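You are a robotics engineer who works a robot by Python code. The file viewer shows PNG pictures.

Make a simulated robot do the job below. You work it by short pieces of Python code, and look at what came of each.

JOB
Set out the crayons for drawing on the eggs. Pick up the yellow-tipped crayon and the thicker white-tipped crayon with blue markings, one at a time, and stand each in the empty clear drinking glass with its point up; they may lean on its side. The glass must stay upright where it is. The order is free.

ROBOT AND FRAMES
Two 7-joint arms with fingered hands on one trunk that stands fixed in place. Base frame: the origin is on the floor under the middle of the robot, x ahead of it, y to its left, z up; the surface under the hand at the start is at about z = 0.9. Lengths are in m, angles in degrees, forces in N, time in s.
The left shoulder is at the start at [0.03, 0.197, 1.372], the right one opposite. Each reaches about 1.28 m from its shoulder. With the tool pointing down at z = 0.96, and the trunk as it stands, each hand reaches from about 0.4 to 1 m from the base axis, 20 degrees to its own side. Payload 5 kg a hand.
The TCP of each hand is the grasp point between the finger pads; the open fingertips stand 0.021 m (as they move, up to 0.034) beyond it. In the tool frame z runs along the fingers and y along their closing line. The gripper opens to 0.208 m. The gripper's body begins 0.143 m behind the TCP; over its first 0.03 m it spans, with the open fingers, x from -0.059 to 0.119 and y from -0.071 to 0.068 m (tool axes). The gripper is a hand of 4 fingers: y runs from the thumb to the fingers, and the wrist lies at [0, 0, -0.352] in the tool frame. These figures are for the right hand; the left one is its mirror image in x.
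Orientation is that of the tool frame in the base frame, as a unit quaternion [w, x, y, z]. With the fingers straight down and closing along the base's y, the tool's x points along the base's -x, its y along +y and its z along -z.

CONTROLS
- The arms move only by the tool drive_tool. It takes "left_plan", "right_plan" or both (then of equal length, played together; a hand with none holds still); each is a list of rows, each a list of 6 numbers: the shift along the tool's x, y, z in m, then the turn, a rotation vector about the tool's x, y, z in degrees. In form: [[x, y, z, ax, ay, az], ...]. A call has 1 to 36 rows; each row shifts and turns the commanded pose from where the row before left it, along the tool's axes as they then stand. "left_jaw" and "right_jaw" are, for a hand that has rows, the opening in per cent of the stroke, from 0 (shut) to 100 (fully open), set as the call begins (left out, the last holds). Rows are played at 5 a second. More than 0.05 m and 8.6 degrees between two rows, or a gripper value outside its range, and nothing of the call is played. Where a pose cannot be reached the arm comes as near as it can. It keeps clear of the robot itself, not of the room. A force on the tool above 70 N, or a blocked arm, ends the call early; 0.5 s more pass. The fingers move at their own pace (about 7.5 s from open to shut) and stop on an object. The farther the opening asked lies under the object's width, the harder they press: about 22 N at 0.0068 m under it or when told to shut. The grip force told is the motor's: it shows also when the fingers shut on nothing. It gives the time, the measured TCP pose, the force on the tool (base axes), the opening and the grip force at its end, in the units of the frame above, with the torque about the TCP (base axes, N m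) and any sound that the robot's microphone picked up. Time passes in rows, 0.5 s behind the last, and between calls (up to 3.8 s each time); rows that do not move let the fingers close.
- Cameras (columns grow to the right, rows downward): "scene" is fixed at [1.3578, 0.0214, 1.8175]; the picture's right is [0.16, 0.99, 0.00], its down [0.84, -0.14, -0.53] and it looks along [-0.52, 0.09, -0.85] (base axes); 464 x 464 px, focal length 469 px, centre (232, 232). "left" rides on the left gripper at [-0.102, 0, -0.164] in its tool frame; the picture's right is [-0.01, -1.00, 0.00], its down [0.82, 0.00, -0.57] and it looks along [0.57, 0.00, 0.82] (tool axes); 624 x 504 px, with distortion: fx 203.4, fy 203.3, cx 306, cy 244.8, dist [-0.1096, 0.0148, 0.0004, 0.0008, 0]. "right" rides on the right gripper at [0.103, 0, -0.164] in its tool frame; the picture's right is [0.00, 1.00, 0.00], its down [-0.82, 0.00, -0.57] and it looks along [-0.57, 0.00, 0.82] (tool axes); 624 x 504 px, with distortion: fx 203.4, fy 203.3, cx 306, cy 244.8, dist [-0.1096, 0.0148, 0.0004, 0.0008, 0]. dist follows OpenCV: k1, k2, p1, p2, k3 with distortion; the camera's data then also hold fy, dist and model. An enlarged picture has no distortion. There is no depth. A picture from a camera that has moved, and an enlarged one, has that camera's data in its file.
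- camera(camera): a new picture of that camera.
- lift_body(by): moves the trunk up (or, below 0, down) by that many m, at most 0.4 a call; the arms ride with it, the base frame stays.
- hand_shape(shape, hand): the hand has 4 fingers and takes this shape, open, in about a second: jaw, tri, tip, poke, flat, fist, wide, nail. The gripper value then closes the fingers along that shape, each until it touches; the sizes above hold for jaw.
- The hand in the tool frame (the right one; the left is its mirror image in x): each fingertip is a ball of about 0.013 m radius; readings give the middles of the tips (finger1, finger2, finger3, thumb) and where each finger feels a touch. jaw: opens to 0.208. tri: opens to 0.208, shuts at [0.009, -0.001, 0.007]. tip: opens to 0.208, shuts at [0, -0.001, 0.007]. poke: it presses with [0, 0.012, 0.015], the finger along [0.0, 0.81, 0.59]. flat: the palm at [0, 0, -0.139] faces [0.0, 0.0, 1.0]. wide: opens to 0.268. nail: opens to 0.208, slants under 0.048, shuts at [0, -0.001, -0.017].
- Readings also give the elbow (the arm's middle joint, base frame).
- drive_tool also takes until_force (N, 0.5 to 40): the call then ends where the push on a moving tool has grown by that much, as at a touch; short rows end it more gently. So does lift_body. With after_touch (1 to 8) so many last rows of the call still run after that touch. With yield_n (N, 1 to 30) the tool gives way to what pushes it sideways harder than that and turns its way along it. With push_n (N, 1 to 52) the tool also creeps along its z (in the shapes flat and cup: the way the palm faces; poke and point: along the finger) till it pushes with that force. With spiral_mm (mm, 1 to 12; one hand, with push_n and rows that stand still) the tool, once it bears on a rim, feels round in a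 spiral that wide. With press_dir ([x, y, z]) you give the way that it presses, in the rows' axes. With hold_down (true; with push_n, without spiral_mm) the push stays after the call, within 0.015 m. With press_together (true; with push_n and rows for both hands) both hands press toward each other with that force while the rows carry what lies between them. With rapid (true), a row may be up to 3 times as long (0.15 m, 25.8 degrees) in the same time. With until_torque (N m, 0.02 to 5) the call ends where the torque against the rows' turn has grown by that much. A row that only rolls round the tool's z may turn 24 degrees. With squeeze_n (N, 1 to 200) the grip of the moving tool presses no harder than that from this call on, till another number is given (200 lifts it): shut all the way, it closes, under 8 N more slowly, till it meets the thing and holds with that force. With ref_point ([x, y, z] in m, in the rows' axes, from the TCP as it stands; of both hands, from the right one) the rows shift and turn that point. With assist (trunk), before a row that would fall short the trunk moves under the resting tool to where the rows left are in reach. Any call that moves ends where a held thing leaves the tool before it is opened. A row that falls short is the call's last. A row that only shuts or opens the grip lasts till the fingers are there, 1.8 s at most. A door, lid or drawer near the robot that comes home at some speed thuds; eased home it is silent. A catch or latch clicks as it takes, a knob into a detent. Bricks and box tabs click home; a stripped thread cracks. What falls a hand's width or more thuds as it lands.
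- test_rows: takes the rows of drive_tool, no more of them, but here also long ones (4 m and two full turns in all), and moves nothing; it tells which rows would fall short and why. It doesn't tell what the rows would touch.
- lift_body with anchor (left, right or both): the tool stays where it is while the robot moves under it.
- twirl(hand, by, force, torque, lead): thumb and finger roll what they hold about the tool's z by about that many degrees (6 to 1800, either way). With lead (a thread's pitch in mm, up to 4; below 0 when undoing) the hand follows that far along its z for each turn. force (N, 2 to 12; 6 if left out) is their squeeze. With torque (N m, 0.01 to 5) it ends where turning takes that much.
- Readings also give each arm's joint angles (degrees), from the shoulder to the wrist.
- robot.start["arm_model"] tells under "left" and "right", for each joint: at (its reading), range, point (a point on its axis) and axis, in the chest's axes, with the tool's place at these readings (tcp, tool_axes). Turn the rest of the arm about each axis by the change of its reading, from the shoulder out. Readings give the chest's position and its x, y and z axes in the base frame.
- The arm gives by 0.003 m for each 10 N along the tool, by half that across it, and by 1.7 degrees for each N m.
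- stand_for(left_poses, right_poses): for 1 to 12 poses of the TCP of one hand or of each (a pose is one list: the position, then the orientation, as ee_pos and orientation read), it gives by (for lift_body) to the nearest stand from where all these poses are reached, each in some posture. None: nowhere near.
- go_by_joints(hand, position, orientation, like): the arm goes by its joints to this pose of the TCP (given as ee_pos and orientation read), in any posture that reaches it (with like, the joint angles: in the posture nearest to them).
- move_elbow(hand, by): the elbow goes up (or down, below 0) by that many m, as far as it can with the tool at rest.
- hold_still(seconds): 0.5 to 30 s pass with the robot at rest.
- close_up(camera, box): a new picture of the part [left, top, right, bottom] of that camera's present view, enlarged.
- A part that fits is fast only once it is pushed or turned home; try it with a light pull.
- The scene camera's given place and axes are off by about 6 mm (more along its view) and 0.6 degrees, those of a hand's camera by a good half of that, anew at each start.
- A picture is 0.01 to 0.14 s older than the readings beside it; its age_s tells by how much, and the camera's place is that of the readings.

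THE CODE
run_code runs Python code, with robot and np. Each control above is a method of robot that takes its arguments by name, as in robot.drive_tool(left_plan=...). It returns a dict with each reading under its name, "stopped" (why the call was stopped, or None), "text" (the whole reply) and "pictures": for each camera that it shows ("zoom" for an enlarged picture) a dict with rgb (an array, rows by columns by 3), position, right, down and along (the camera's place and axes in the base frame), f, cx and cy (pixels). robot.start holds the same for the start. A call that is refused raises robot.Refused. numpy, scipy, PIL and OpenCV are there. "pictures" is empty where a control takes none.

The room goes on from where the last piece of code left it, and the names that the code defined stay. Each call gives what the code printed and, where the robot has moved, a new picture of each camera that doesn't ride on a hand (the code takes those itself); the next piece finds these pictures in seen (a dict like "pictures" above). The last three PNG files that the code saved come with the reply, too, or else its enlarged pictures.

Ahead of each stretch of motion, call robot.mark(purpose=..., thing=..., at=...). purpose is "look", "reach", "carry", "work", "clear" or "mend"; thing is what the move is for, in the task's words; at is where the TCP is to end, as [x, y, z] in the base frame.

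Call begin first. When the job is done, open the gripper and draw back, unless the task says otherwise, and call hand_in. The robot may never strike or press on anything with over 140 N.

Request:
begin()

```text
The code runs in /workdir/runs/start0.
clock: 0.0
left_ee_pos: [0.777, 0.4606, 1.1045]
left_orientation: [-0.001, 0.0, 1.0, 0.0]
left_ft_force: [0.6, -1.1, -0.5]
left_moment: [0.01, -0.02, 0.03]
left_gripper_width: 0.2078
left_gripper_force: 0.1
left_shape: jaw
left_fingertips: [[-0.0373, 0.1169, 0.0084], [-0.0005, 0.1168, 0.0076], [0.0374, 0.1166, 0.0086], [-0.0004, -0.1203, 0.0061]]
left_joint angles: [8.5, 43.1, -13.2, 72.9, -11.7, 58.9, 77.8]
left_elbow: [0.3823, 0.3659, 1.653]
right_ee_pos: [0.6976, -0.1719, 1.1949]
right_orientation: [-0.001, 0.0, 1.0, -0.001]
right_ft_force: [-0.4, -0.3, -0.2]
right_moment: [-0.01, 0.02, -0.03]
right_gripper_width: 0.208
right_gripper_force: 0.0
right_shape: jaw
right_fingertips: [[0.0373, 0.1165, 0.0089], [-0.0008, 0.1162, 0.0092], [-0.0362, 0.1167, 0.0085], [-0.0006, -0.119, 0.0061]]
right_joint angles: [1.2, 31.7, 11.5, 94.9, -30.1, 60.6, -64.7]
right_elbow: [0.3188, -0.3233, 1.7352]
trunk travel left (down, up): [-0.225, 0.265]
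chest position: [0.006, 0.0006, 1.3697]
chest axes: [[1.0, 0.0004, -0.0045], [-0.0004, 1.0, -0.0008], [0.0045, 0.0008, 1.0]]
at 0 s; pictures: scene
```

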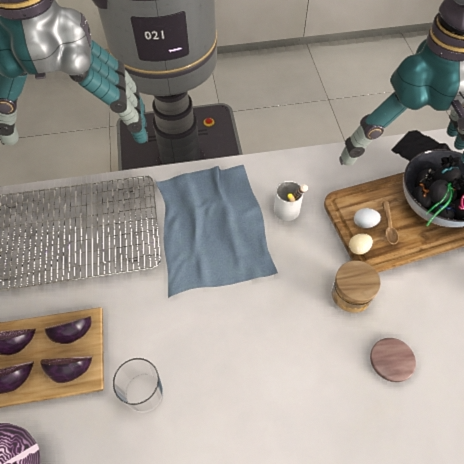

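```python
from PIL import Image
import json
def save(p,name,scale=1):
    im=Image.fromarray(np.asarray(p['rgb']).astype(np.uint8))
    if scale!=1: im=im.resize((int(im.width*scale),int(im.height*scale)),Image.LANCZOS)
    im.save(name)
def meta(p): return {k:v for k,v in p.items() if k!='rgb'}
print(robot.start.keys())
print(robot.start['arm_model'])
z1=robot.close_up(camera='scene',box=[250,162,330,242])['pictures']['zoom']; save(z1,'z1.png'); print(meta(z1), z1['rgb'].shape)
z2=robot.close_up(camera='scene',box=[98,345,178,425])['pictures']['zoom']; save(z2,'z2.png'); print(meta(z2))
L0=robot.camera(camera='left')['pictures']['left']; save(L0,'l0.png',1.5); print(meta(L0))
```

```text
dict_keys(['stopped', 'text', 'clock', 'left_ee_pos', 'left_orientation', 'left_ft_force', 'left_moment', 'left_gripper_width', 'left_gripper_force', 'left_shape', 'left_fingertips', 'left_joint angles', 'left_elbow', 'right_ee_pos', 'right_orientation', 'right_ft_force', 'right_moment', 'right_gripper_width', 'right_gripper_force', 'right_shape', 'right_fingertips', 'right_joint angles', 'right_elbow', 'trunk travel left (down, up)', 'chest position', 'chest axes', 'pictures', 'arm_model'])
{'left': {'at': [8.51, 43.08, -13.22, 72.85, -11.7, 58.91, 77.79], 'range': [[-129.0, 129.0], [-84.0, 118.0], [-147.0, 147.0], [2.0, 147.0], [-164.0, 164.0], [-115.0, 115.0], [-172.0, 172.0]], 'point': [[0.0246, 0.1348, -0.1653], [0.0238, 0.1957, 0.002], [0.1204, 0.2452, 0.096], [0.3746, 0.3644, 0.2835], [0.5126, 0.4032, 0.2478], [0.7651, 0.4578, 0.0949], [0.7657, 0.4578, 0.0249]], 'axis': [[-0.0042, 0.3421, 0.9397], [-0.1465, 0.9293, -0.339], [-0.6726, -0.3449, -0.6547], [-0.3085, 0.9349, -0.1755], [-0.8411, -0.1819, 0.5095], [-0.2119, 0.9773, -0.001], [-0.008, -0.0007, 1.0]], 'slides': [False, False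, False, False, False, False, False], 'tcp': [0.768, 0.458, -0.2573], 'tool_axes': [[-1.0, -0.0004, -0.008], [-0.0004, 1.0, 0.0007], [0.008, 0.0007, -1.0]]}, 'right': {'at': [1.18, 31.72, 11.54, 94.95, -30.07, 60.6, -64.65], 'range': [[-129.0, 129.0], [-84.0, 118.0], [-147.0, 147.0], [2.0, 147.0], [-164.0, 164.0], [-115.0, 115.0], [-172.0, 172.0]], 'point': [[0.0246, -0.1368, -0.1655], [0.0238, -0.198, 0.0017], [0.0988, -0.2414, 0.1161], [0.3097, -0.3277, 0.3652], [0.4471, -0.2866, 0.3295], [0.6846, -0.1744, 0.184], [0.6852, -0.1743, 0.114]], 'axis': [[0.0042, 0.3437, -0.9391], [0.019, 0.9389, 0.3437], [0.5221, -0.3025, 0.7975], [-0.152, 0.887, 0.436], [0.7911, 0.3736, -0.4843], [-0.4284, 0.9036, -0.0028], [0.008, 0.0007, -1.0]], 'slides': [False, False, False, False, False, False, False], 'tcp': [0.6875, -0.1741, -0.1681], 'tool_axes': [[-1.0, -0.0004, -0.008], [-0.0004, 1.0, 0.0007], [0.008, 0.0007, -1.0]]}}
{'position': array([1.3578, 0.0214, 1.8175]), 'right': array([0.1625, 0.9867, 0.    ]), 'down': array([ 0.8386, -0.1381, -0.5269]), 'along': array([-0.5199,  0.0856, -0.8499]), 'f': 2720.9, 'cx': -104.4, 'cy': 406.0, 'age_s': 0.029} (464, 464, 3)
{'position': array([1.3578, 0.0214, 1.8175]), 'right': array([0.1625, 0.9867, 0.    ]), 'down': array([ 0.8386, -0.1381, -0.5269]), 'along': array([-0.5199,  0.0856, -0.8499]), 'f': 2720.9, 'cx': 777.2, 'cy': -655.4, 'age_s': 0.029}
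{'position': array([0.8793, 0.4601, 1.2673]), 'right': array([ 0.0059, -1.    ,  0.0018]), 'down': array([-0.8204, -0.0038,  0.5717]), 'along': array([-0.5716, -0.0048, -0.8204]), 'f': 203.4, 'cx': 306.0, 'cy': 244.8, 'fy': 203.3, 'dist': array([-0.1096,  0.0148,  0.0004,  0.0008,  0.    ]), 'model': 'radial', 'age_s': 0.051}
at 0 s; pictures: z1.png, z2.png, l0.png
```

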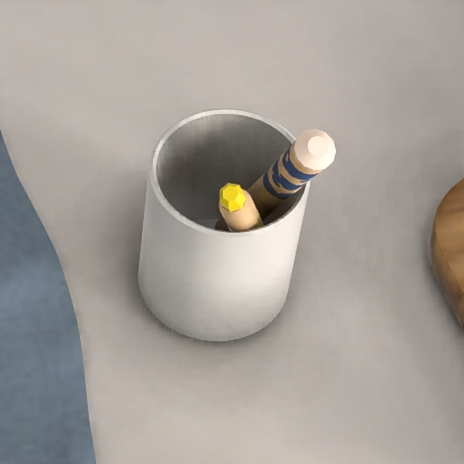

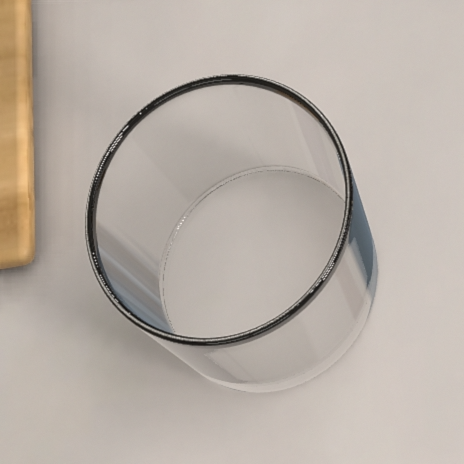

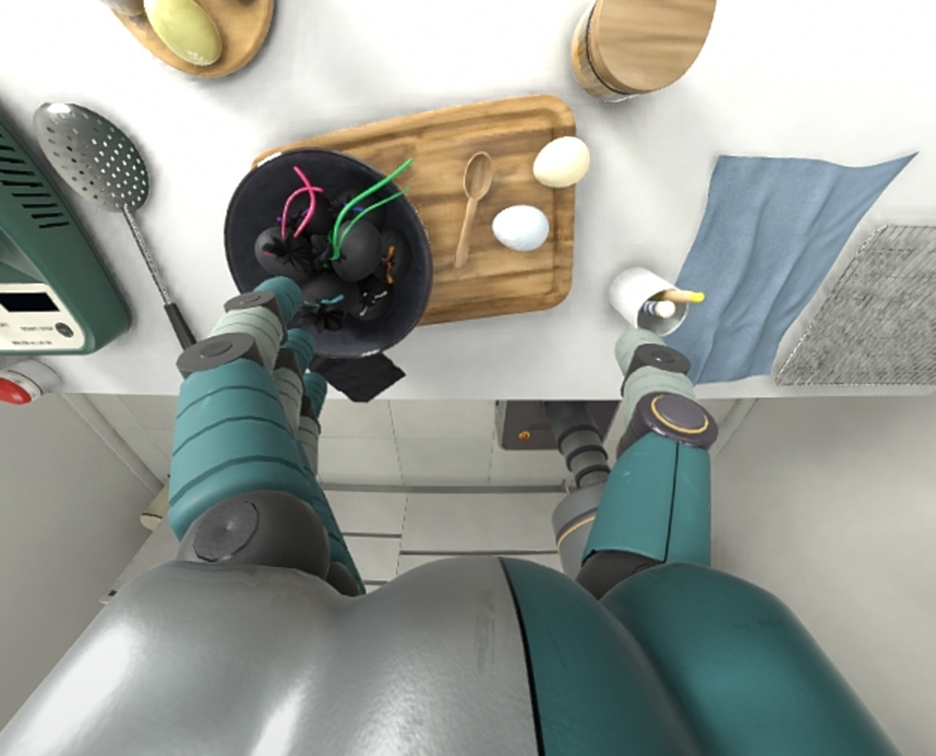

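```python
R0=robot.camera(camera='right')['pictures']['right']; save(R0,'r0.png',1.5); print(meta(R0))
zl=robot.close_up(camera='left',box=[395,160,485,240])['pictures']['zoom']; save(zl,'zl.png'); print(meta(zl), zl['rgb'].shape)
S0=robot.camera(camera='scene')['pictures']['scene']; save(S0,'s0.png',2)
```

```text
{'position': array([ 0.5962, -0.1713,  1.3599]), 'right': array([ 0.0026,  1.    , -0.0016]), 'down': array([ 0.8206, -0.0013,  0.5715]), 'along': array([ 0.5715, -0.0028, -0.8206]), 'f': 203.4, 'cx': 306.0, 'cy': 244.8, 'fy': 203.3, 'dist': array([-0.1096,  0.0148,  0.0004,  0.0008,  0.    ]), 'model': 'radial', 'age_s': 0.035}
{'position': array([0.8793, 0.4601, 1.2673]), 'right': array([ 0.0059, -1.    ,  0.0018]), 'down': array([-0.8204, -0.0038,  0.5717]), 'along': array([-0.5716, -0.0048, -0.8204]), 'f': 1132.8, 'cx': -499.2, 'cy': 530.5, 'age_s': 0.051} (503, 624, 3)
at 0 s; pictures: r0.png, zl.png, s0.png
```

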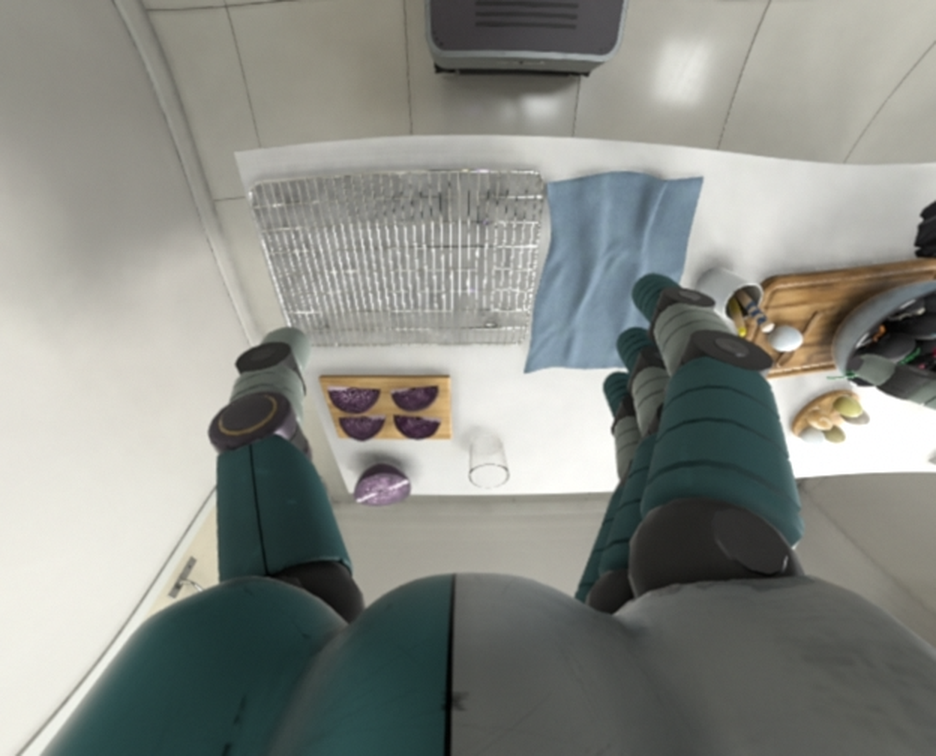

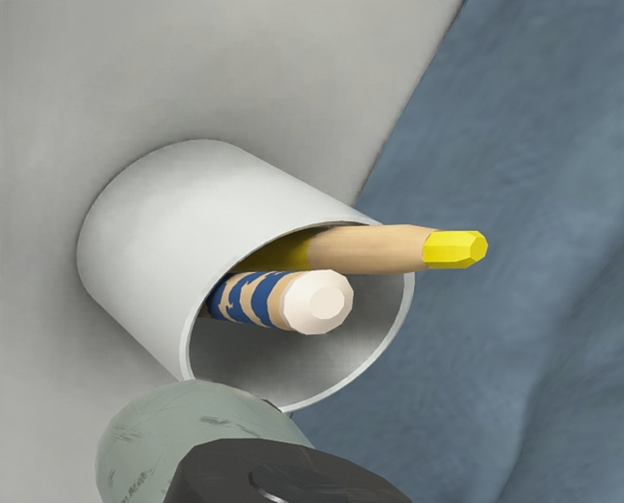

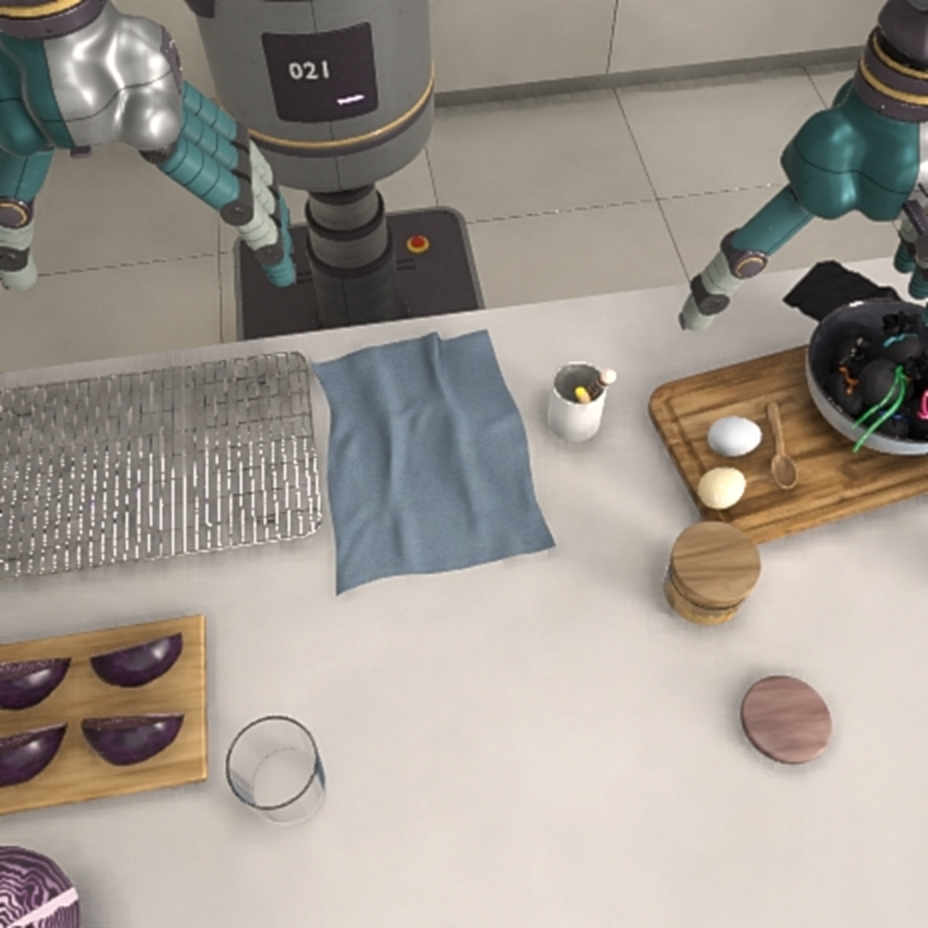

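```python
zr=robot.close_up(camera='right',box=[455,168,535,233])['pictures']['zoom']; save(zr,'zr.png',1.5); print(meta(zr), zr['rgb'].shape)
zg=robot.close_up(camera='right',box=[286,272,366,337])['pictures']['zoom']; save(zg,'zg.png',1.5); print(meta(zg), zg['rgb'].shape)
```

```text
{'position': array([ 0.5962, -0.1713,  1.3599]), 'right': array([ 0.0026,  1.    , -0.0016]), 'down': array([ 0.8206, -0.0013,  0.5715]), 'along': array([ 0.5715, -0.0028, -0.8206]), 'f': 1125.0, 'cx': -876.4, 'cy': 538.9, 'age_s': 0.035} (503, 624, 3)
{'position': array([ 0.5962, -0.1713,  1.3599]), 'right': array([ 0.0026,  1.    , -0.0016]), 'down': array([ 0.8206, -0.0013,  0.5715]), 'along': array([ 0.5715, -0.0028, -0.8206]), 'f': 1504.0, 'cx': 158.8, 'cy': -201.6, 'age_s': 0.035} (503, 624, 3)
at 0 s; pictures: zr.png, zg.png
```

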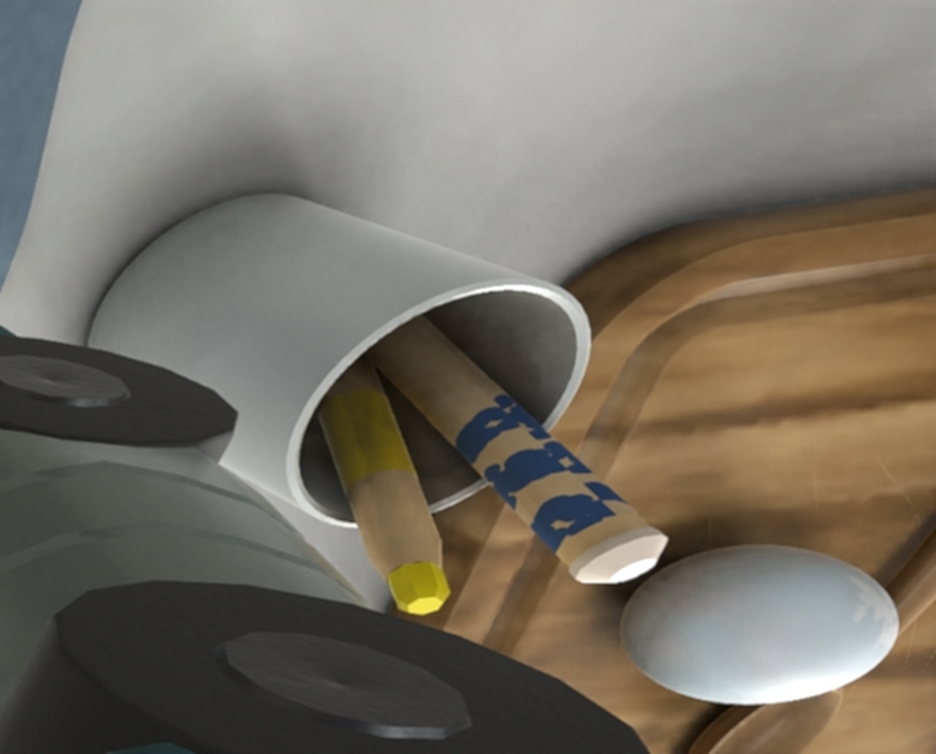

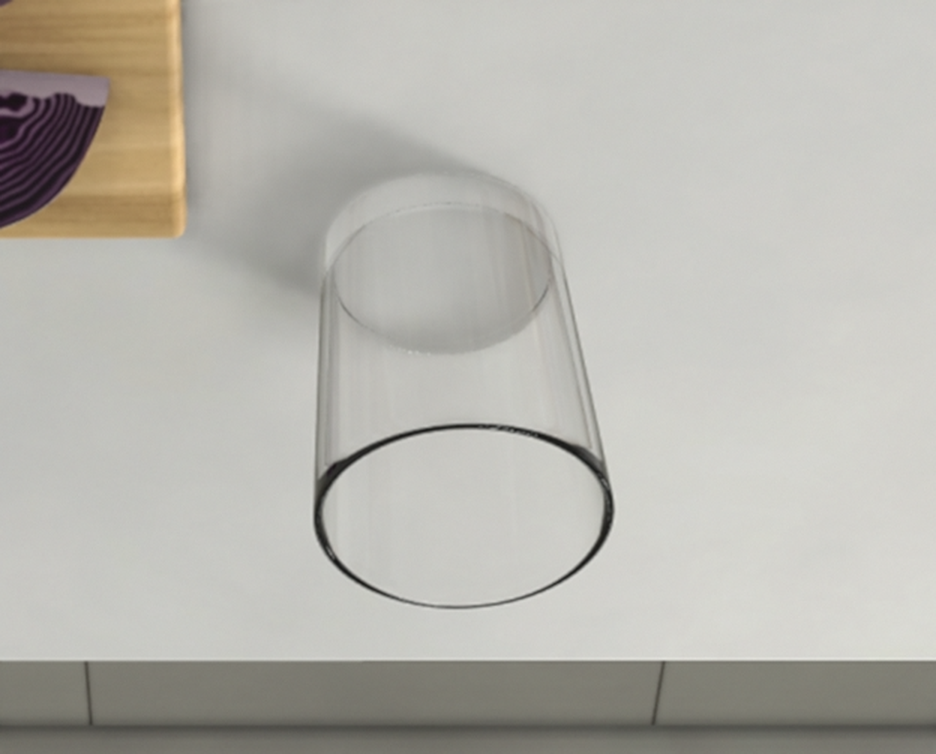

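```python
from scipy.optimize import least_squares
from scipy.spatial.transform import Rotation as Rot
import cv2
def ray(p,u,v):
    if 'dist' in p and p.get('dist') is not None:
        K=np.array([[p['f'],0,p['cx']],[0,p['fy'],p['cy']],[0,0,1]])
        x,y=cv2.undistortPoints(np.array([[[u,v]]],float),K,np.array(p['dist']))[0,0]
    else:
        x=(u-p['cx'])/p['f']; y=(v-p['cy'])/p['f']
    d=np.array(p['along'])+x*np.array(p['right'])+y*np.array(p['down'])
    return np.array(p['position']),d/np.linalg.norm(d)
def proj(p,X):
    X=np.atleast_2d(X)-p['position']
    z=X@p['along']; x=X@p['right']/z; y=X@p['down']/z
    if 'dist' in p and p.get('dist') is not None:
        k1,k2,p1,p2,k3=p['dist']; r2=x*x+y*y; s=1+k1*r2+k2*r2*r2
        x,y=x*s+2*p1*x*y+p2*(r2+2*x*x), y*s+p1*(r2+2*y*y)+2*p2*x*y
    return np.stack([p['cx']+p['f']*x,p['cy']+p.get('fy',p['f'])*y],1)
def tri(obs):
    A=np.zeros((3,3));b=np.zeros(3);rs=[]
    for p,u,v in obs:
        o,d=ray(p,u,v);M=np.eye(3)-np.outer(d,d);A+=M;b+=M@o;rs.append((o,M))
    X=np.linalg.solve(A,b)
    return X,[np.round(M@(X-o),4) for o,M in rs]
def onz(p,u,v,z):
    o,d=ray(p,u,v);return o+d*(z-o[2])/d[2]
np.set_printoptions(precision=4,suppress=True)
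print('ytip',tri([(z1,231,194),(zl,480,246),(zr,423/1.5,606/1.5)]))
print('wtip',tri([(z1,318,146),(zl,327,300),(zr,634/1.5,571/1.5)]))
print('ytip hand',tri([(zl,480,246),(zr,423/1.5,606/1.5)]))
print('wtip hand',tri([(zl,327,300),(zr,634/1.5,571/1.5)]))
def fitcirc(obs,x0):
    def res(q):
        r=[]
        for p,pts in obs:
            for u,v in pts:
                X=onz(p,u,v,q[2]); r.append(np.hypot(X[0]-q[0],X[1]-q[1])-q[3])
        return r
    s=least_squares(res,x0);return s.x,np.abs(s.fun).max()
cup_s=[(225,109),(152,165),(170,213),(232,233),(290,214),(306,187),(280,124),(175,124)]
cup_l=[(179,355),(195,305),(240,258),(290,230),(340,220),(414,285),(395,340),(350,385),(295,410)]
cup_r=[(u/1.5,v/1.5) for u,v in [(510,283),(570,297),(591,340),(575,395),(286,465),(305,510),(345,527),(310,395),(370,335),(440,296)]]
print('cup',fitcirc([(z1,cup_s),(zl,cup_l),(zr,cup_r)],[.65,.2,.98,.03]))
print('cup hand',fitcirc([(zl,cup_l),(zr,cup_r)],[.65,.2,.98,.03]))
gl_s=[(232,74),(150,100),(100,165),(85,230),(110,300),(190,346),(270,326),(335,260),(353,195),(335,130),(290,88)]
gl_r=[(u/1.5,v/1.5) for u,v in [(470,423),(380,438),(325,478),(314,515),(345,570),(455,608),(560,580),(614,510),(590,462),(540,433)]]
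print('glass',fitcirc([(z2,gl_s),(zg,gl_r)],[1.0,-.1,1.0,.04]))
gb_s=[(275,166),(215,185),(175,230),(160,280),(170,325),(325,182)]
gb_r=[(u/1.5,v/1.5) for u,v in [(440,202),(360,228),(334,275),(360,325),(440,353),(520,328),(553,275),(525,225)]]
print('glass floor',fitcirc([(z2,gb_s),(zg,gb_r)],[1.0,-.1,.92,.04]))
go_s=[(265,392),(320,375),(360,330),(379,270),(220,383)]
go_r=[(u/1.5,v/1.5) for u,v in [(440,171),(370,186),(328,228),(510,184),(552,220)]]
print('glass base',fitcirc([(z2,go_s),(zg,go_r)],[1.0,-.1,.9,.04]))
cb_s=[(138,280),(155,316),(215,341),(265,327),(287,295)]
cb_l=[(200,139),(150,150),(100,190),(77,250),(88,287)]
cb_r=[(u/1.5,v/1.5) for u,v in [(270,194),(200,212),(130,262),(90,330)]]
print('cup base',fitcirc([(z1,cb_s),(zl,cb_l),(zr,cb_r)],[.65,.2,.9,.03]))
```

```text
ytip (array([0.7868, 0.2354, 1.0097]), [array([-0.0049, -0.0043,  0.0023]), array([ 0.0024,  0.0038, -0.0043]), array([0.0025, 0.0006, 0.002 ])])
wtip (array([0.7752, 0.2703, 1.0159]), [array([-0.0049, -0.0044,  0.0021]), array([ 0.0017,  0.0041, -0.004 ]), array([0.0031, 0.0002, 0.0019])])
ytip hand (array([0.7829, 0.2299, 1.0117]), [array([-0.0007,  0.0003, -0.    ]), array([ 0.0007, -0.0003,  0.    ])])
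wtip hand (array([0.7713, 0.2648, 1.0177]), [array([-0.0011,  0.0005,  0.0001]), array([ 0.0011, -0.0005, -0.0001])])
cup (array([0.7514, 0.2428, 0.9775, 0.0308]), np.float64(0.011750083762192543))
cup hand (array([0.7477, 0.2401, 0.9787, 0.0303]), np.float64(0.001991324493841127))
glass (array([ 1.1233, -0.1112,  0.9881,  0.0401]), np.float64(0.002388702382573042))
glass floor (array([ 1.0912, -0.1189,  0.9349,  0.0312]), np.float64(0.022302361927524682))
glass base (array([-139.1435,  -32.2393,    0.859 ,  143.9165]), np.float64(0.017941504668044672))
cup base (array([0.7522, 0.2454, 0.9005, 0.0292]), np.float64(0.009881709955821282))
at 0 s; pictures: none, as the robot has not moved
```

```python
def circ_at(p,pts,z):
    P=np.array([onz(p,u,v,z)[:2] for u,v in pts])
    A=np.c_[2*P,np.ones(len(P))];s=np.linalg.lstsq(A,(P**2).sum(1),rcond=None)[0]
    r=np.sqrt(s[2]+s[0]**2+s[1]**2)
    return np.array([s[0],s[1],r,np.abs(np.hypot(*(P-s[:2]).T)-r).max()])
for z in (.89,.9,.91):
    print(z,'base',circ_at(z2,go_s,z),circ_at(zg,go_r,z))
for z in (.9,.91,.92):
    print(z,'floor',circ_at(z2,gb_s,z),circ_at(zg,gb_r,z))
for z in (.98,.99,1.0,1.01,1.02):
    print(z,'rim',circ_at(z2,gl_s,z),circ_at(zg,gl_r,z))
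for z in (.89,.9,.91):
    print(z,'cupbase',circ_at(z1,cb_s,z),circ_at(zl,cb_l,z),circ_at(zr,cb_r,z))
for z in (.97,.98,.99):
    print(z,'cuprim',circ_at(z1,cup_s,z),circ_at(zl,cup_l,z),circ_at(zr,cup_r,z))
```

```text
0.89 base [ 1.1218 -0.1096  0.0355  0.0006] [ 1.131  -0.1119  0.0364  0.0006]
0.9 base [ 1.1243 -0.1082  0.0351  0.0006] [ 1.1196 -0.1132  0.0356  0.0006]
0.91 base [ 1.1269 -0.1068  0.0348  0.0006] [ 1.1082 -0.1144  0.0348  0.0005]
0.9 floor [ 1.1214 -0.11    0.0336  0.0003] [ 1.1309 -0.1114  0.0334  0.001 ]
0.91 floor [ 1.1239 -0.1086  0.0333  0.0003] [ 1.1193 -0.1127  0.0327  0.001 ]
0.92 floor [ 1.1265 -0.1072  0.0329  0.0003] [ 1.1077 -0.114   0.032   0.001 ]
0.98 rim [ 1.1207 -0.1109  0.0402  0.0007] [ 1.1352 -0.1117  0.0412  0.0013]
0.99 rim [ 1.1235 -0.1093  0.0397  0.0007] [ 1.1211 -0.1133  0.0401  0.0013]
1.0 rim [ 1.1264 -0.1077  0.0393  0.0006] [ 1.1069 -0.1148  0.039   0.0013]
1.01 rim [ 1.1292 -0.1061  0.0388  0.0006] [ 1.0927 -0.1164  0.0379  0.0012]
1.02 rim [ 1.132  -0.1045  0.0383  0.0006] [ 1.0785 -0.118   0.0368  0.0012]
0.89 cupbase [0.7505 0.2543 0.0311 0.0001] [0.744  0.2304 0.0298 0.0002] [0.753  0.2555 0.0312 0.0002]
0.9 cupbase [0.757  0.2518 0.0308 0.0001] [0.7476 0.2365 0.0291 0.0002] [0.7496 0.2465 0.0305 0.0002]
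0.91 cupbase [0.7636 0.2493 0.0304 0.0001] [0.7512 0.2425 0.0283 0.0002] [0.7463 0.2374 0.0298 0.0002]
0.97 cuprim [0.7545 0.2517 0.0303 0.0011] [0.7445 0.2331 0.0306 0.0009] [0.7511 0.2497 0.0315 0.0008]
0.98 cuprim [0.7616 0.249  0.03   0.0011] [0.7491 0.2407 0.0296 0.0009] [0.7471 0.2389 0.0307 0.0008]
0.99 cuprim [0.7687 0.2463 0.0296 0.0011] [0.7536 0.2484 0.0286 0.0009] [0.7431 0.2281 0.0298 0.0008]
at 0 s; pictures: none, as the robot has not moved
```

```python
def linedist(o,d,P,a):
    n=np.cross(d,a);n/=np.linalg.norm(n);return (P-o)@n
def axis_of(q): 
    a=np.array([q[0],q[1],1.]);return a/np.linalg.norm(a)
def fitcyl(tip,obs,x0):
    def res(q):
        P=tip+np.array([q[3],q[4],0]);a=axis_of(q)
        r=[abs(linedist(*ray(p,u,v),P,a))-q[2] for p,pts in obs for u,v in pts]
        return r+[q[3]*.1,q[4]*.1]
    s=least_squares(res,x0+[0,0]);q=s.x
    return tip+np.array([q[3],q[4],0]),axis_of(q),q[2],np.abs(s.fun).max()
d15=lambda L:[(u/1.5,v/1.5) for u,v in L]
y_l=[(345,226),(400,224),(352,274),(400,273),(290,232)][:4]
y_r=d15([(320,410),(355,520),(368,555),(382,385),(415,470),(438,530)])
w_l=[(240,272),(290,270),(215,317),(285,332)]
w_r=d15([(375,365),(455,445),(555,553),(430,320),(510,395),(640,515)])
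Y=fitcyl(np.array([0.7829,0.2299,1.0117]),[(zl,y_l),(zr,y_r)],[.55,-.18,.006]);print(Y)
W=fitcyl(np.array([0.7713,0.2648,1.0177]),[(zl,w_l),(zr,w_r)],[.33,.33,.008]);print(W)
for n,C in (('Y',Y),('W',W)):
    for z in (.979,.95,.91): print(n,z,C[0]-C[1]*(C[0][2]-z)/C[1][2],(C[0][2]-z)/C[1][2])
    print('tilt',np.degrees(np.arccos(C[1][2])),'az',np.degrees(np.arctan2(C[1][1],C[1][0])))
print('green ends',tri([(S0,855/2,449/2),(L0,411/1.5,160/1.5)]))
print('jar top',tri([(S0,715/2,562/2),(L0,655/1.5,20/1.5)]))
a=robot.close_up(camera='scene',box=[320,90,464,234])['pictures']['zoom']; save(a,'a.png',2)
b=robot.close_up(camera='scene',box=[0,0,160,160])['pictures']['zoom']; save(b,'b.png',2)
```

```text
(array([0.7834, 0.2316, 1.0117]), array([ 0.3685, -0.2692,  0.8898]), np.float64(0.006094177467745152), np.float64(0.00024206520582611014))
(array([0.7713, 0.2672, 1.0177]), array([0.3312, 0.0657, 0.9413]), np.float64(0.006809471002780784), np.float64(0.0007950233070452136))
Y 0.979 [0.7698 0.2415 0.979 ] 0.036749530326535725
Y 0.95 [0.7578 0.2502 0.95  ] 0.06934085691581814
Y 0.91 [0.7412 0.2623 0.91  ] 0.11429441083206962
tilt 27.15095894427483 az -36.144559475653395
W 0.979 [0.7577 0.2645 0.979 ] 0.041114092174796245
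W 0.95 [0.7475 0.2625 0.95  ] 0.07192310181482442
W 0.91 [0.7334 0.2597 0.91  ] 0.11441828752520798
tilt 19.731835688921247 az 11.225070647156993
green ends (array([0.8903, 0.5067, 0.9837]), [array([-0.0068, -0.0084, -0.0012]), array([0.0068, 0.0084, 0.0012])])
jar top (array([0.9896, 0.3263, 0.9775]), [array([-0.007 , -0.0064,  0.0006]), array([ 0.007 ,  0.0064, -0.0006])])
at 0 s; pictures: a.png, b.png
```

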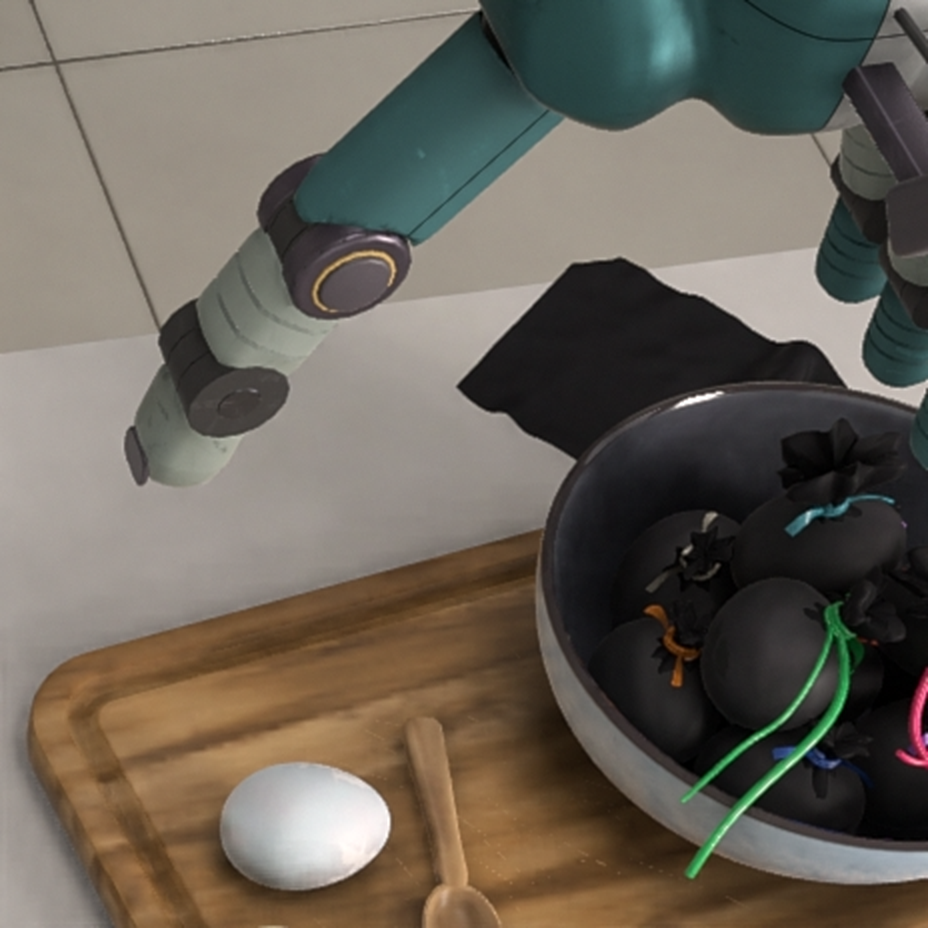

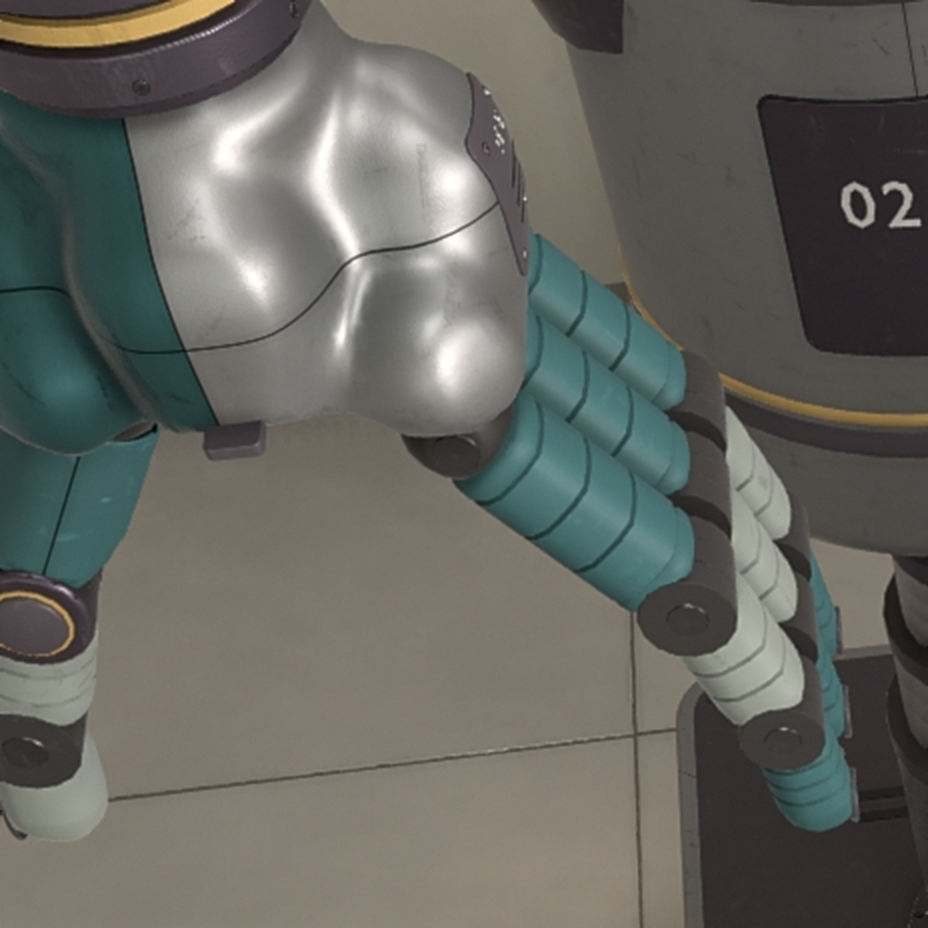

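```python
from PIL import ImageDraw
feat={'c1':onz(S0,337/2,596/2,.902),'c2':onz(S0,555/2,546/2,.902),'c3':onz(S0,487/2,330/2,.902),'c4':onz(S0,313/2,363/2,.902),'egg':onz(S0,734/2,436/2,.94)}
full={'scene':S0,'left':L0,'right':R0}
def zoom_at(cam,ref,X,half):
    u,v=proj(ref,X)[0]
    hv=half if cam=='scene' else half*504/624
    H,Wd=ref['rgb'].shape[:2]
    u=np.clip(u,half,Wd-half);v=np.clip(v,hv,H-hv)
    return robot.close_up(camera=cam,box=[int(round(u-half)),int(round(v-hv)),int(round(u+half)),int(round(v+hv))])['pictures']['zoom']
FZ={}
M=Image.new('RGB',(5*240,3*240))
for i,(k,X) in enumerate(feat.items()):
    for j,cam in enumerate(full):
        Xc=X if cam=='scene' else X+np.array([-.01,-.008,0])
        p=zoom_at(cam,full[cam],Xc,39 if cam=='scene' else 52)
        u,v=proj(p,Xc)[0];u=int(u)-120;v=int(v)-120
        FZ[k,cam]=(p,u-i*240,v-j*240)
        M.paste(Image.fromarray(p['rgb']).crop((u,v,u+240,v+240)),(i*240,j*240))
M.save('m.png')
```

```text
at 0 s; pictures: m.png
```

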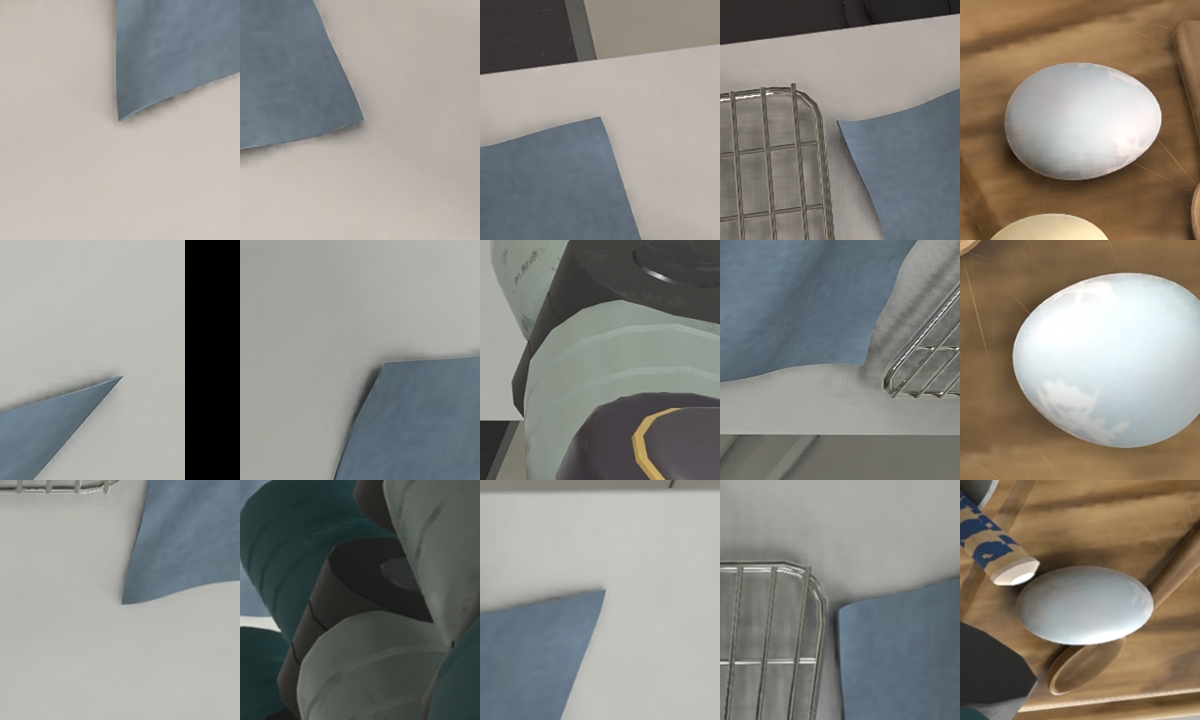

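```python
def corr(p,e):
    q=dict(p);R=np.c_[p['right'],p['down'],p['along']]
    q['position']=p['position']+R@e[:3]
    R2=R@Rot.from_rotvec(e[3:]).as_matrix()
    q['right'],q['down'],q['along']=R2.T
    return q
def fz(k,cam,u,v):
    p,du,dv=FZ[k,cam];return (cam,p,u+du,v+dv)
PTS={'c1':[fz('c1','scene',118,121),fz('c1','left',123,376),fz('c1','right',122,604)],
 'c2':[fz('c2','scene',364,123),fz('c2','left',384,363)],
 'c3':[fz('c3','scene',600,116),fz('c3','right',605,590)],
 'c4':[fz('c4','scene',837,121),fz('c4','left',864,364),fz('c4','right',840,607)],
 'yt':[('scene',z1,231,193),('left',zl,480,245),('right',zr,423/1.5,606/1.5)],
 'wt':[('scene',z1,318,146),('left',zl,327,300),('right',zr,634/1.5,571/1.5)],
 'gr':[('scene',a,692/2,876/2),('left',L0,411/1.5,160/1.5)]}
CIR={'cup':([('scene',z1,cup_s),('left',zl,cup_l),('right',zr,cup_r)],[.748,.24,.979,.03]),
 'cupb':([('scene',z1,cb_s),('left',zl,cb_l),('right',zr,cb_r)],[.748,.24,.905,.03]),
 'gl':([('scene',z2,gl_s),('right',zg,gl_r)],[1.12,-.11,.99,.04]),
 'glf':([('scene',z2,gb_s),('right',zg,gb_r)],[1.12,-.11,.91,.033]),
 'glb':([('scene',z2,go_s),('right',zg,go_r)],[1.12,-.11,.9,.035])}
y_s=[(220,215),(228,229),(251,199),(262,222)]
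w_s=[(250,187),(288,149),(265,216),(318,174)]
CYL={'yt':([('scene',z1,y_s),('left',zl,y_l),('right',zr,y_r)],[.5,-.2,.006]),
     'wt':([('scene',z1,w_s),('left',zl,w_l),('right',zr,w_r)],[.35,.35,.007])}
def bundle(verbose=True):
    x0=[];idx={}
    def add(k,v): idx[k]=slice(len(x0),len(x0)+len(v));x0.extend(v)
    for c in ('scene','left','right'): add(c,[0]*6)
    for k,o in PTS.items(): add('p'+k,list(tri([t[1:] for t in o])[0]))
    for k,o in CIR.items(): add('c'+k,o[1])
    for k,o in CYL.items(): add('y'+k,o[1])
    def res(x,rep=False):
        r=[];cache={}
        def C(c,p):
            if id(p) not in cache: cache[id(p)]=corr(p,x[idx[c]])
            return cache[id(p)]
        for c,s in (('scene',1),('left',.55),('right',.55)):
            e=x[idx[c]];r+=list(e[:3]/(np.array([.005,.005,.008])*s))+list(e[3:]/(np.radians(.5)*s))
        for k,o in PTS.items():
            n=len(r)
            for c,p,u,v in o:
                oo,d=ray(C(c,p),u,v);w=x[idx['p'+k]]-oo;r+=list((w-d*(w@d))/(.0003+.0006*np.linalg.norm(w)))
            if rep: print(k,x[idx['p'+k]],round(np.abs(r[n:]).max(),1))
        for k,(o,_) in CIR.items():
            q=x[idx['c'+k]];n=len(r)
            for c,p,pts in o:
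                for u,v in pts:
                    X=onz(C(c,p),u,v,q[2]);r.append((np.hypot(X[0]-q[0],X[1]-q[1])-q[3])/.001)
            if rep: print(k,q,round(np.abs(r[n:]).max(),1))
        for k,(o,_) in CYL.items():
            q=x[idx['y'+k]];n=len(r)
            for c,p,pts in o:
                for u,v in pts: r.append((abs(linedist(*ray(C(c,p),u,v),x[idx['p'+k]],axis_of(q)))-q[2])/.0005)
            if rep: print('axis',k,axis_of(q),q[2],round(np.abs(r[n:]).max(),1))
        r+=list((x[idx['ccup']][:2]-x[idx['ccupb']][:2])/.001)+list((x[idx['cgl']][:2]-x[idx['cglf']][:2])/.001)
        return np.array(r)
    s=least_squares(res,np.array(x0,float),x_scale=.001)
    res(s.x,verbose)
    B={k:s.x[v] for k,v in idx.items()}
    for c in ('scene','left','right'): print(c,B[c][:3],np.degrees(B[c][3:]))
    return B
B=bundle()
for k in ('yt','wt'):
    t=B['p'+k];ax=axis_of(B['y'+k])
    for z in (B['ccup'][2],.95,.91): print(k,z,t-ax*(t[2]-z)/ax[2]-np.r_[B['ccup'][:2],0],(t[2]-z)/ax[2])
    print('tilt',np.degrees(np.arccos(ax[2])),'az',np.degrees(np.arctan2(ax[1],ax[0])))
```

```text
c1 [ 0.9267 -0.0556  0.908 ] 0.6
c2 [0.9084 0.181  0.9097] 0.3
c3 [0.5966 0.1605 0.9066] 0.2
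c4 [ 0.6185 -0.058   0.9134] 0.7
yt [0.7862 0.2283 1.0113] 3.2
wt [0.7722 0.2607 1.0176] 0.6
gr [0.8846 0.4988 0.9791] 0.5
cup [0.7495 0.2361 0.979  0.03  ] 1.3
cupb [0.7499 0.2364 0.907  0.0297] 0.6
gl [ 1.1107 -0.1159  0.9977  0.039 ] 1.1
glf [ 1.1101 -0.1158  0.9189  0.0321] 1.4
glb [ 1.1106 -0.1158  0.9089  0.0347] 0.6
axis yt [ 0.4858 -0.1324  0.864 ] 0.005795717712262341 10.8
axis wt [0.3644 0.1371 0.9211] 0.0067815359039936724 2.6
scene [-0.0045 -0.0047  0.017 ] [ 0.2516 -0.5011  0.1189]
left [-0.      0.0003 -0.0031] [-0.1212  0.1599 -0.0759]
right [0.001  0.0015 0.0033] [-0.0146 -0.2165 -0.0206]
yt 0.9790276567896193 [ 0.0185 -0.0029  0.979 ] 0.03731571589649786
yt 0.95 [0.0022 0.0016 0.95  ] 0.070913826386107
yt 0.91 [-0.0203  0.0077  0.91  ] 0.11721189409872258
tilt 30.23504789554773 az -15.239643417648297
wt 0.9790276567896193 [0.0074 0.0188 0.979 ] 0.04188522344061313
wt 0.95 [-0.0041  0.0145  0.95  ] 0.0733996345442176
wt 0.91 [-0.0199  0.0086  0.91  ] 0.1168263724748856
tilt 22.913820213915074 az 20.61272619106749
at 0 s; pictures: none, as the robot has not moved
```

```python
def fitcyl2(obs,P0,a0,r0,zref):
    # obs: (pic, sideA pts, sideB pts)
    def res(q):
        P=np.array([q[3],q[4],zref]);a=axis_of(q);r=[]
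        for p,A,Bs in obs:
            dA=np.array([linedist(*ray(p,u,v),P,a) for u,v in A]);dB=np.array([linedist(*ray(p,u,v),P,a) for u,v in Bs])
            s=np.sign(dA.mean()-dB.mean())
            r+=list(dA-s*q[2])+list(dB+s*q[2])
        return r
    s=least_squares(res,[a0[0],a0[1],r0,P0[0],P0[1]]);q=s.x
    return np.array([q[3],q[4],zref]),axis_of(q),q[2],np.round(np.array(s.fun)*1000,1)
cs,cl,cr=corr(z1,B['scene']),corr(zl,B['left']),corr(zr,B['right'])
Y=fitcyl2([(cs,y_s[:2],y_s[2:]),(cl,y_l[:2],y_l[2:]),(cr,y_r[:3],y_r[3:])],[.786,.228],[.5,-.2],.006,1.0113);print(Y)
W=fitcyl2([(cs,w_s[:2],w_s[2:]),(cl,w_l[:2],w_l[2:]),(cr,w_r[:3],w_r[3:])],[.772,.26],[.4,.2],.007,1.0176);print(W)
def perp(a):
    u=np.cross(a,[0,1,0.]);u/=np.linalg.norm(u);return u,np.cross(a,u)
def ring(P,a,r,n=40):
    u,v=perp(a);t=np.linspace(0,2*np.pi,n)[:,None];return P+r*(np.cos(t)*u+np.sin(t)*v)
def overlay(p,curves,name=None,scale=2,crop=None):
    im=Image.fromarray(p['rgb']);im=im.resize((int(im.width*scale),int(im.height*scale)),Image.LANCZOS);d=ImageDraw.Draw(im)
    for c,col in curves: d.line([tuple(x) for x in proj(p,c)*scale],fill=col,width=1)
    if crop: im=im.crop([int(c*scale) for c in crop])
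    if name: im.save(name)
    return im
def cylcurves(C,col,ds=(0,.02,.04,.06,.115)):
    return [(ring(C[0]-C[1]*d,C[1],C[2]),col) for d in ds]+[(np.array([C[0],C[0]-C[1]*.115]),col)]
cv=cylcurves(Y,'red')+cylcurves(W,'lime')+[(ring(B['ccup'][:3],np.array([0,0,1.]),.03),'cyan'),(ring(B['ccupb'][:3],np.array([0,0,1.]),.03),'cyan')]
overlay(cs,cv,'o1.png',3.5,(110,90,370,350));overlay(cl,cv,'o2.png',1.5);overlay(cr,cv,'o3.png',1.5)
```

```text
(array([0.7834, 0.2254, 1.0113]), array([ 0.3629, -0.2752,  0.8903]), np.float64(0.006158489917629565), array([ 0.4,  0.2, -0. , -0.1,  0. ,  0. , -0. ,  0.3,  0.3,  0. ,  0.3,
       -0.3,  0. ,  0.2]))
(array([0.772 , 0.2606, 1.0176]), array([0.362 , 0.1356, 0.9223]), np.float64(0.006782812149520145), array([-0.6,  0.3,  0.7, -0.4, -0.2,  0.5,  0.7, -1.2,  0.4,  0.3, -0.7,
       -0.3, -0.2,  0.2]))
at 0 s; pictures: o1.png, o2.png, o3.png
```

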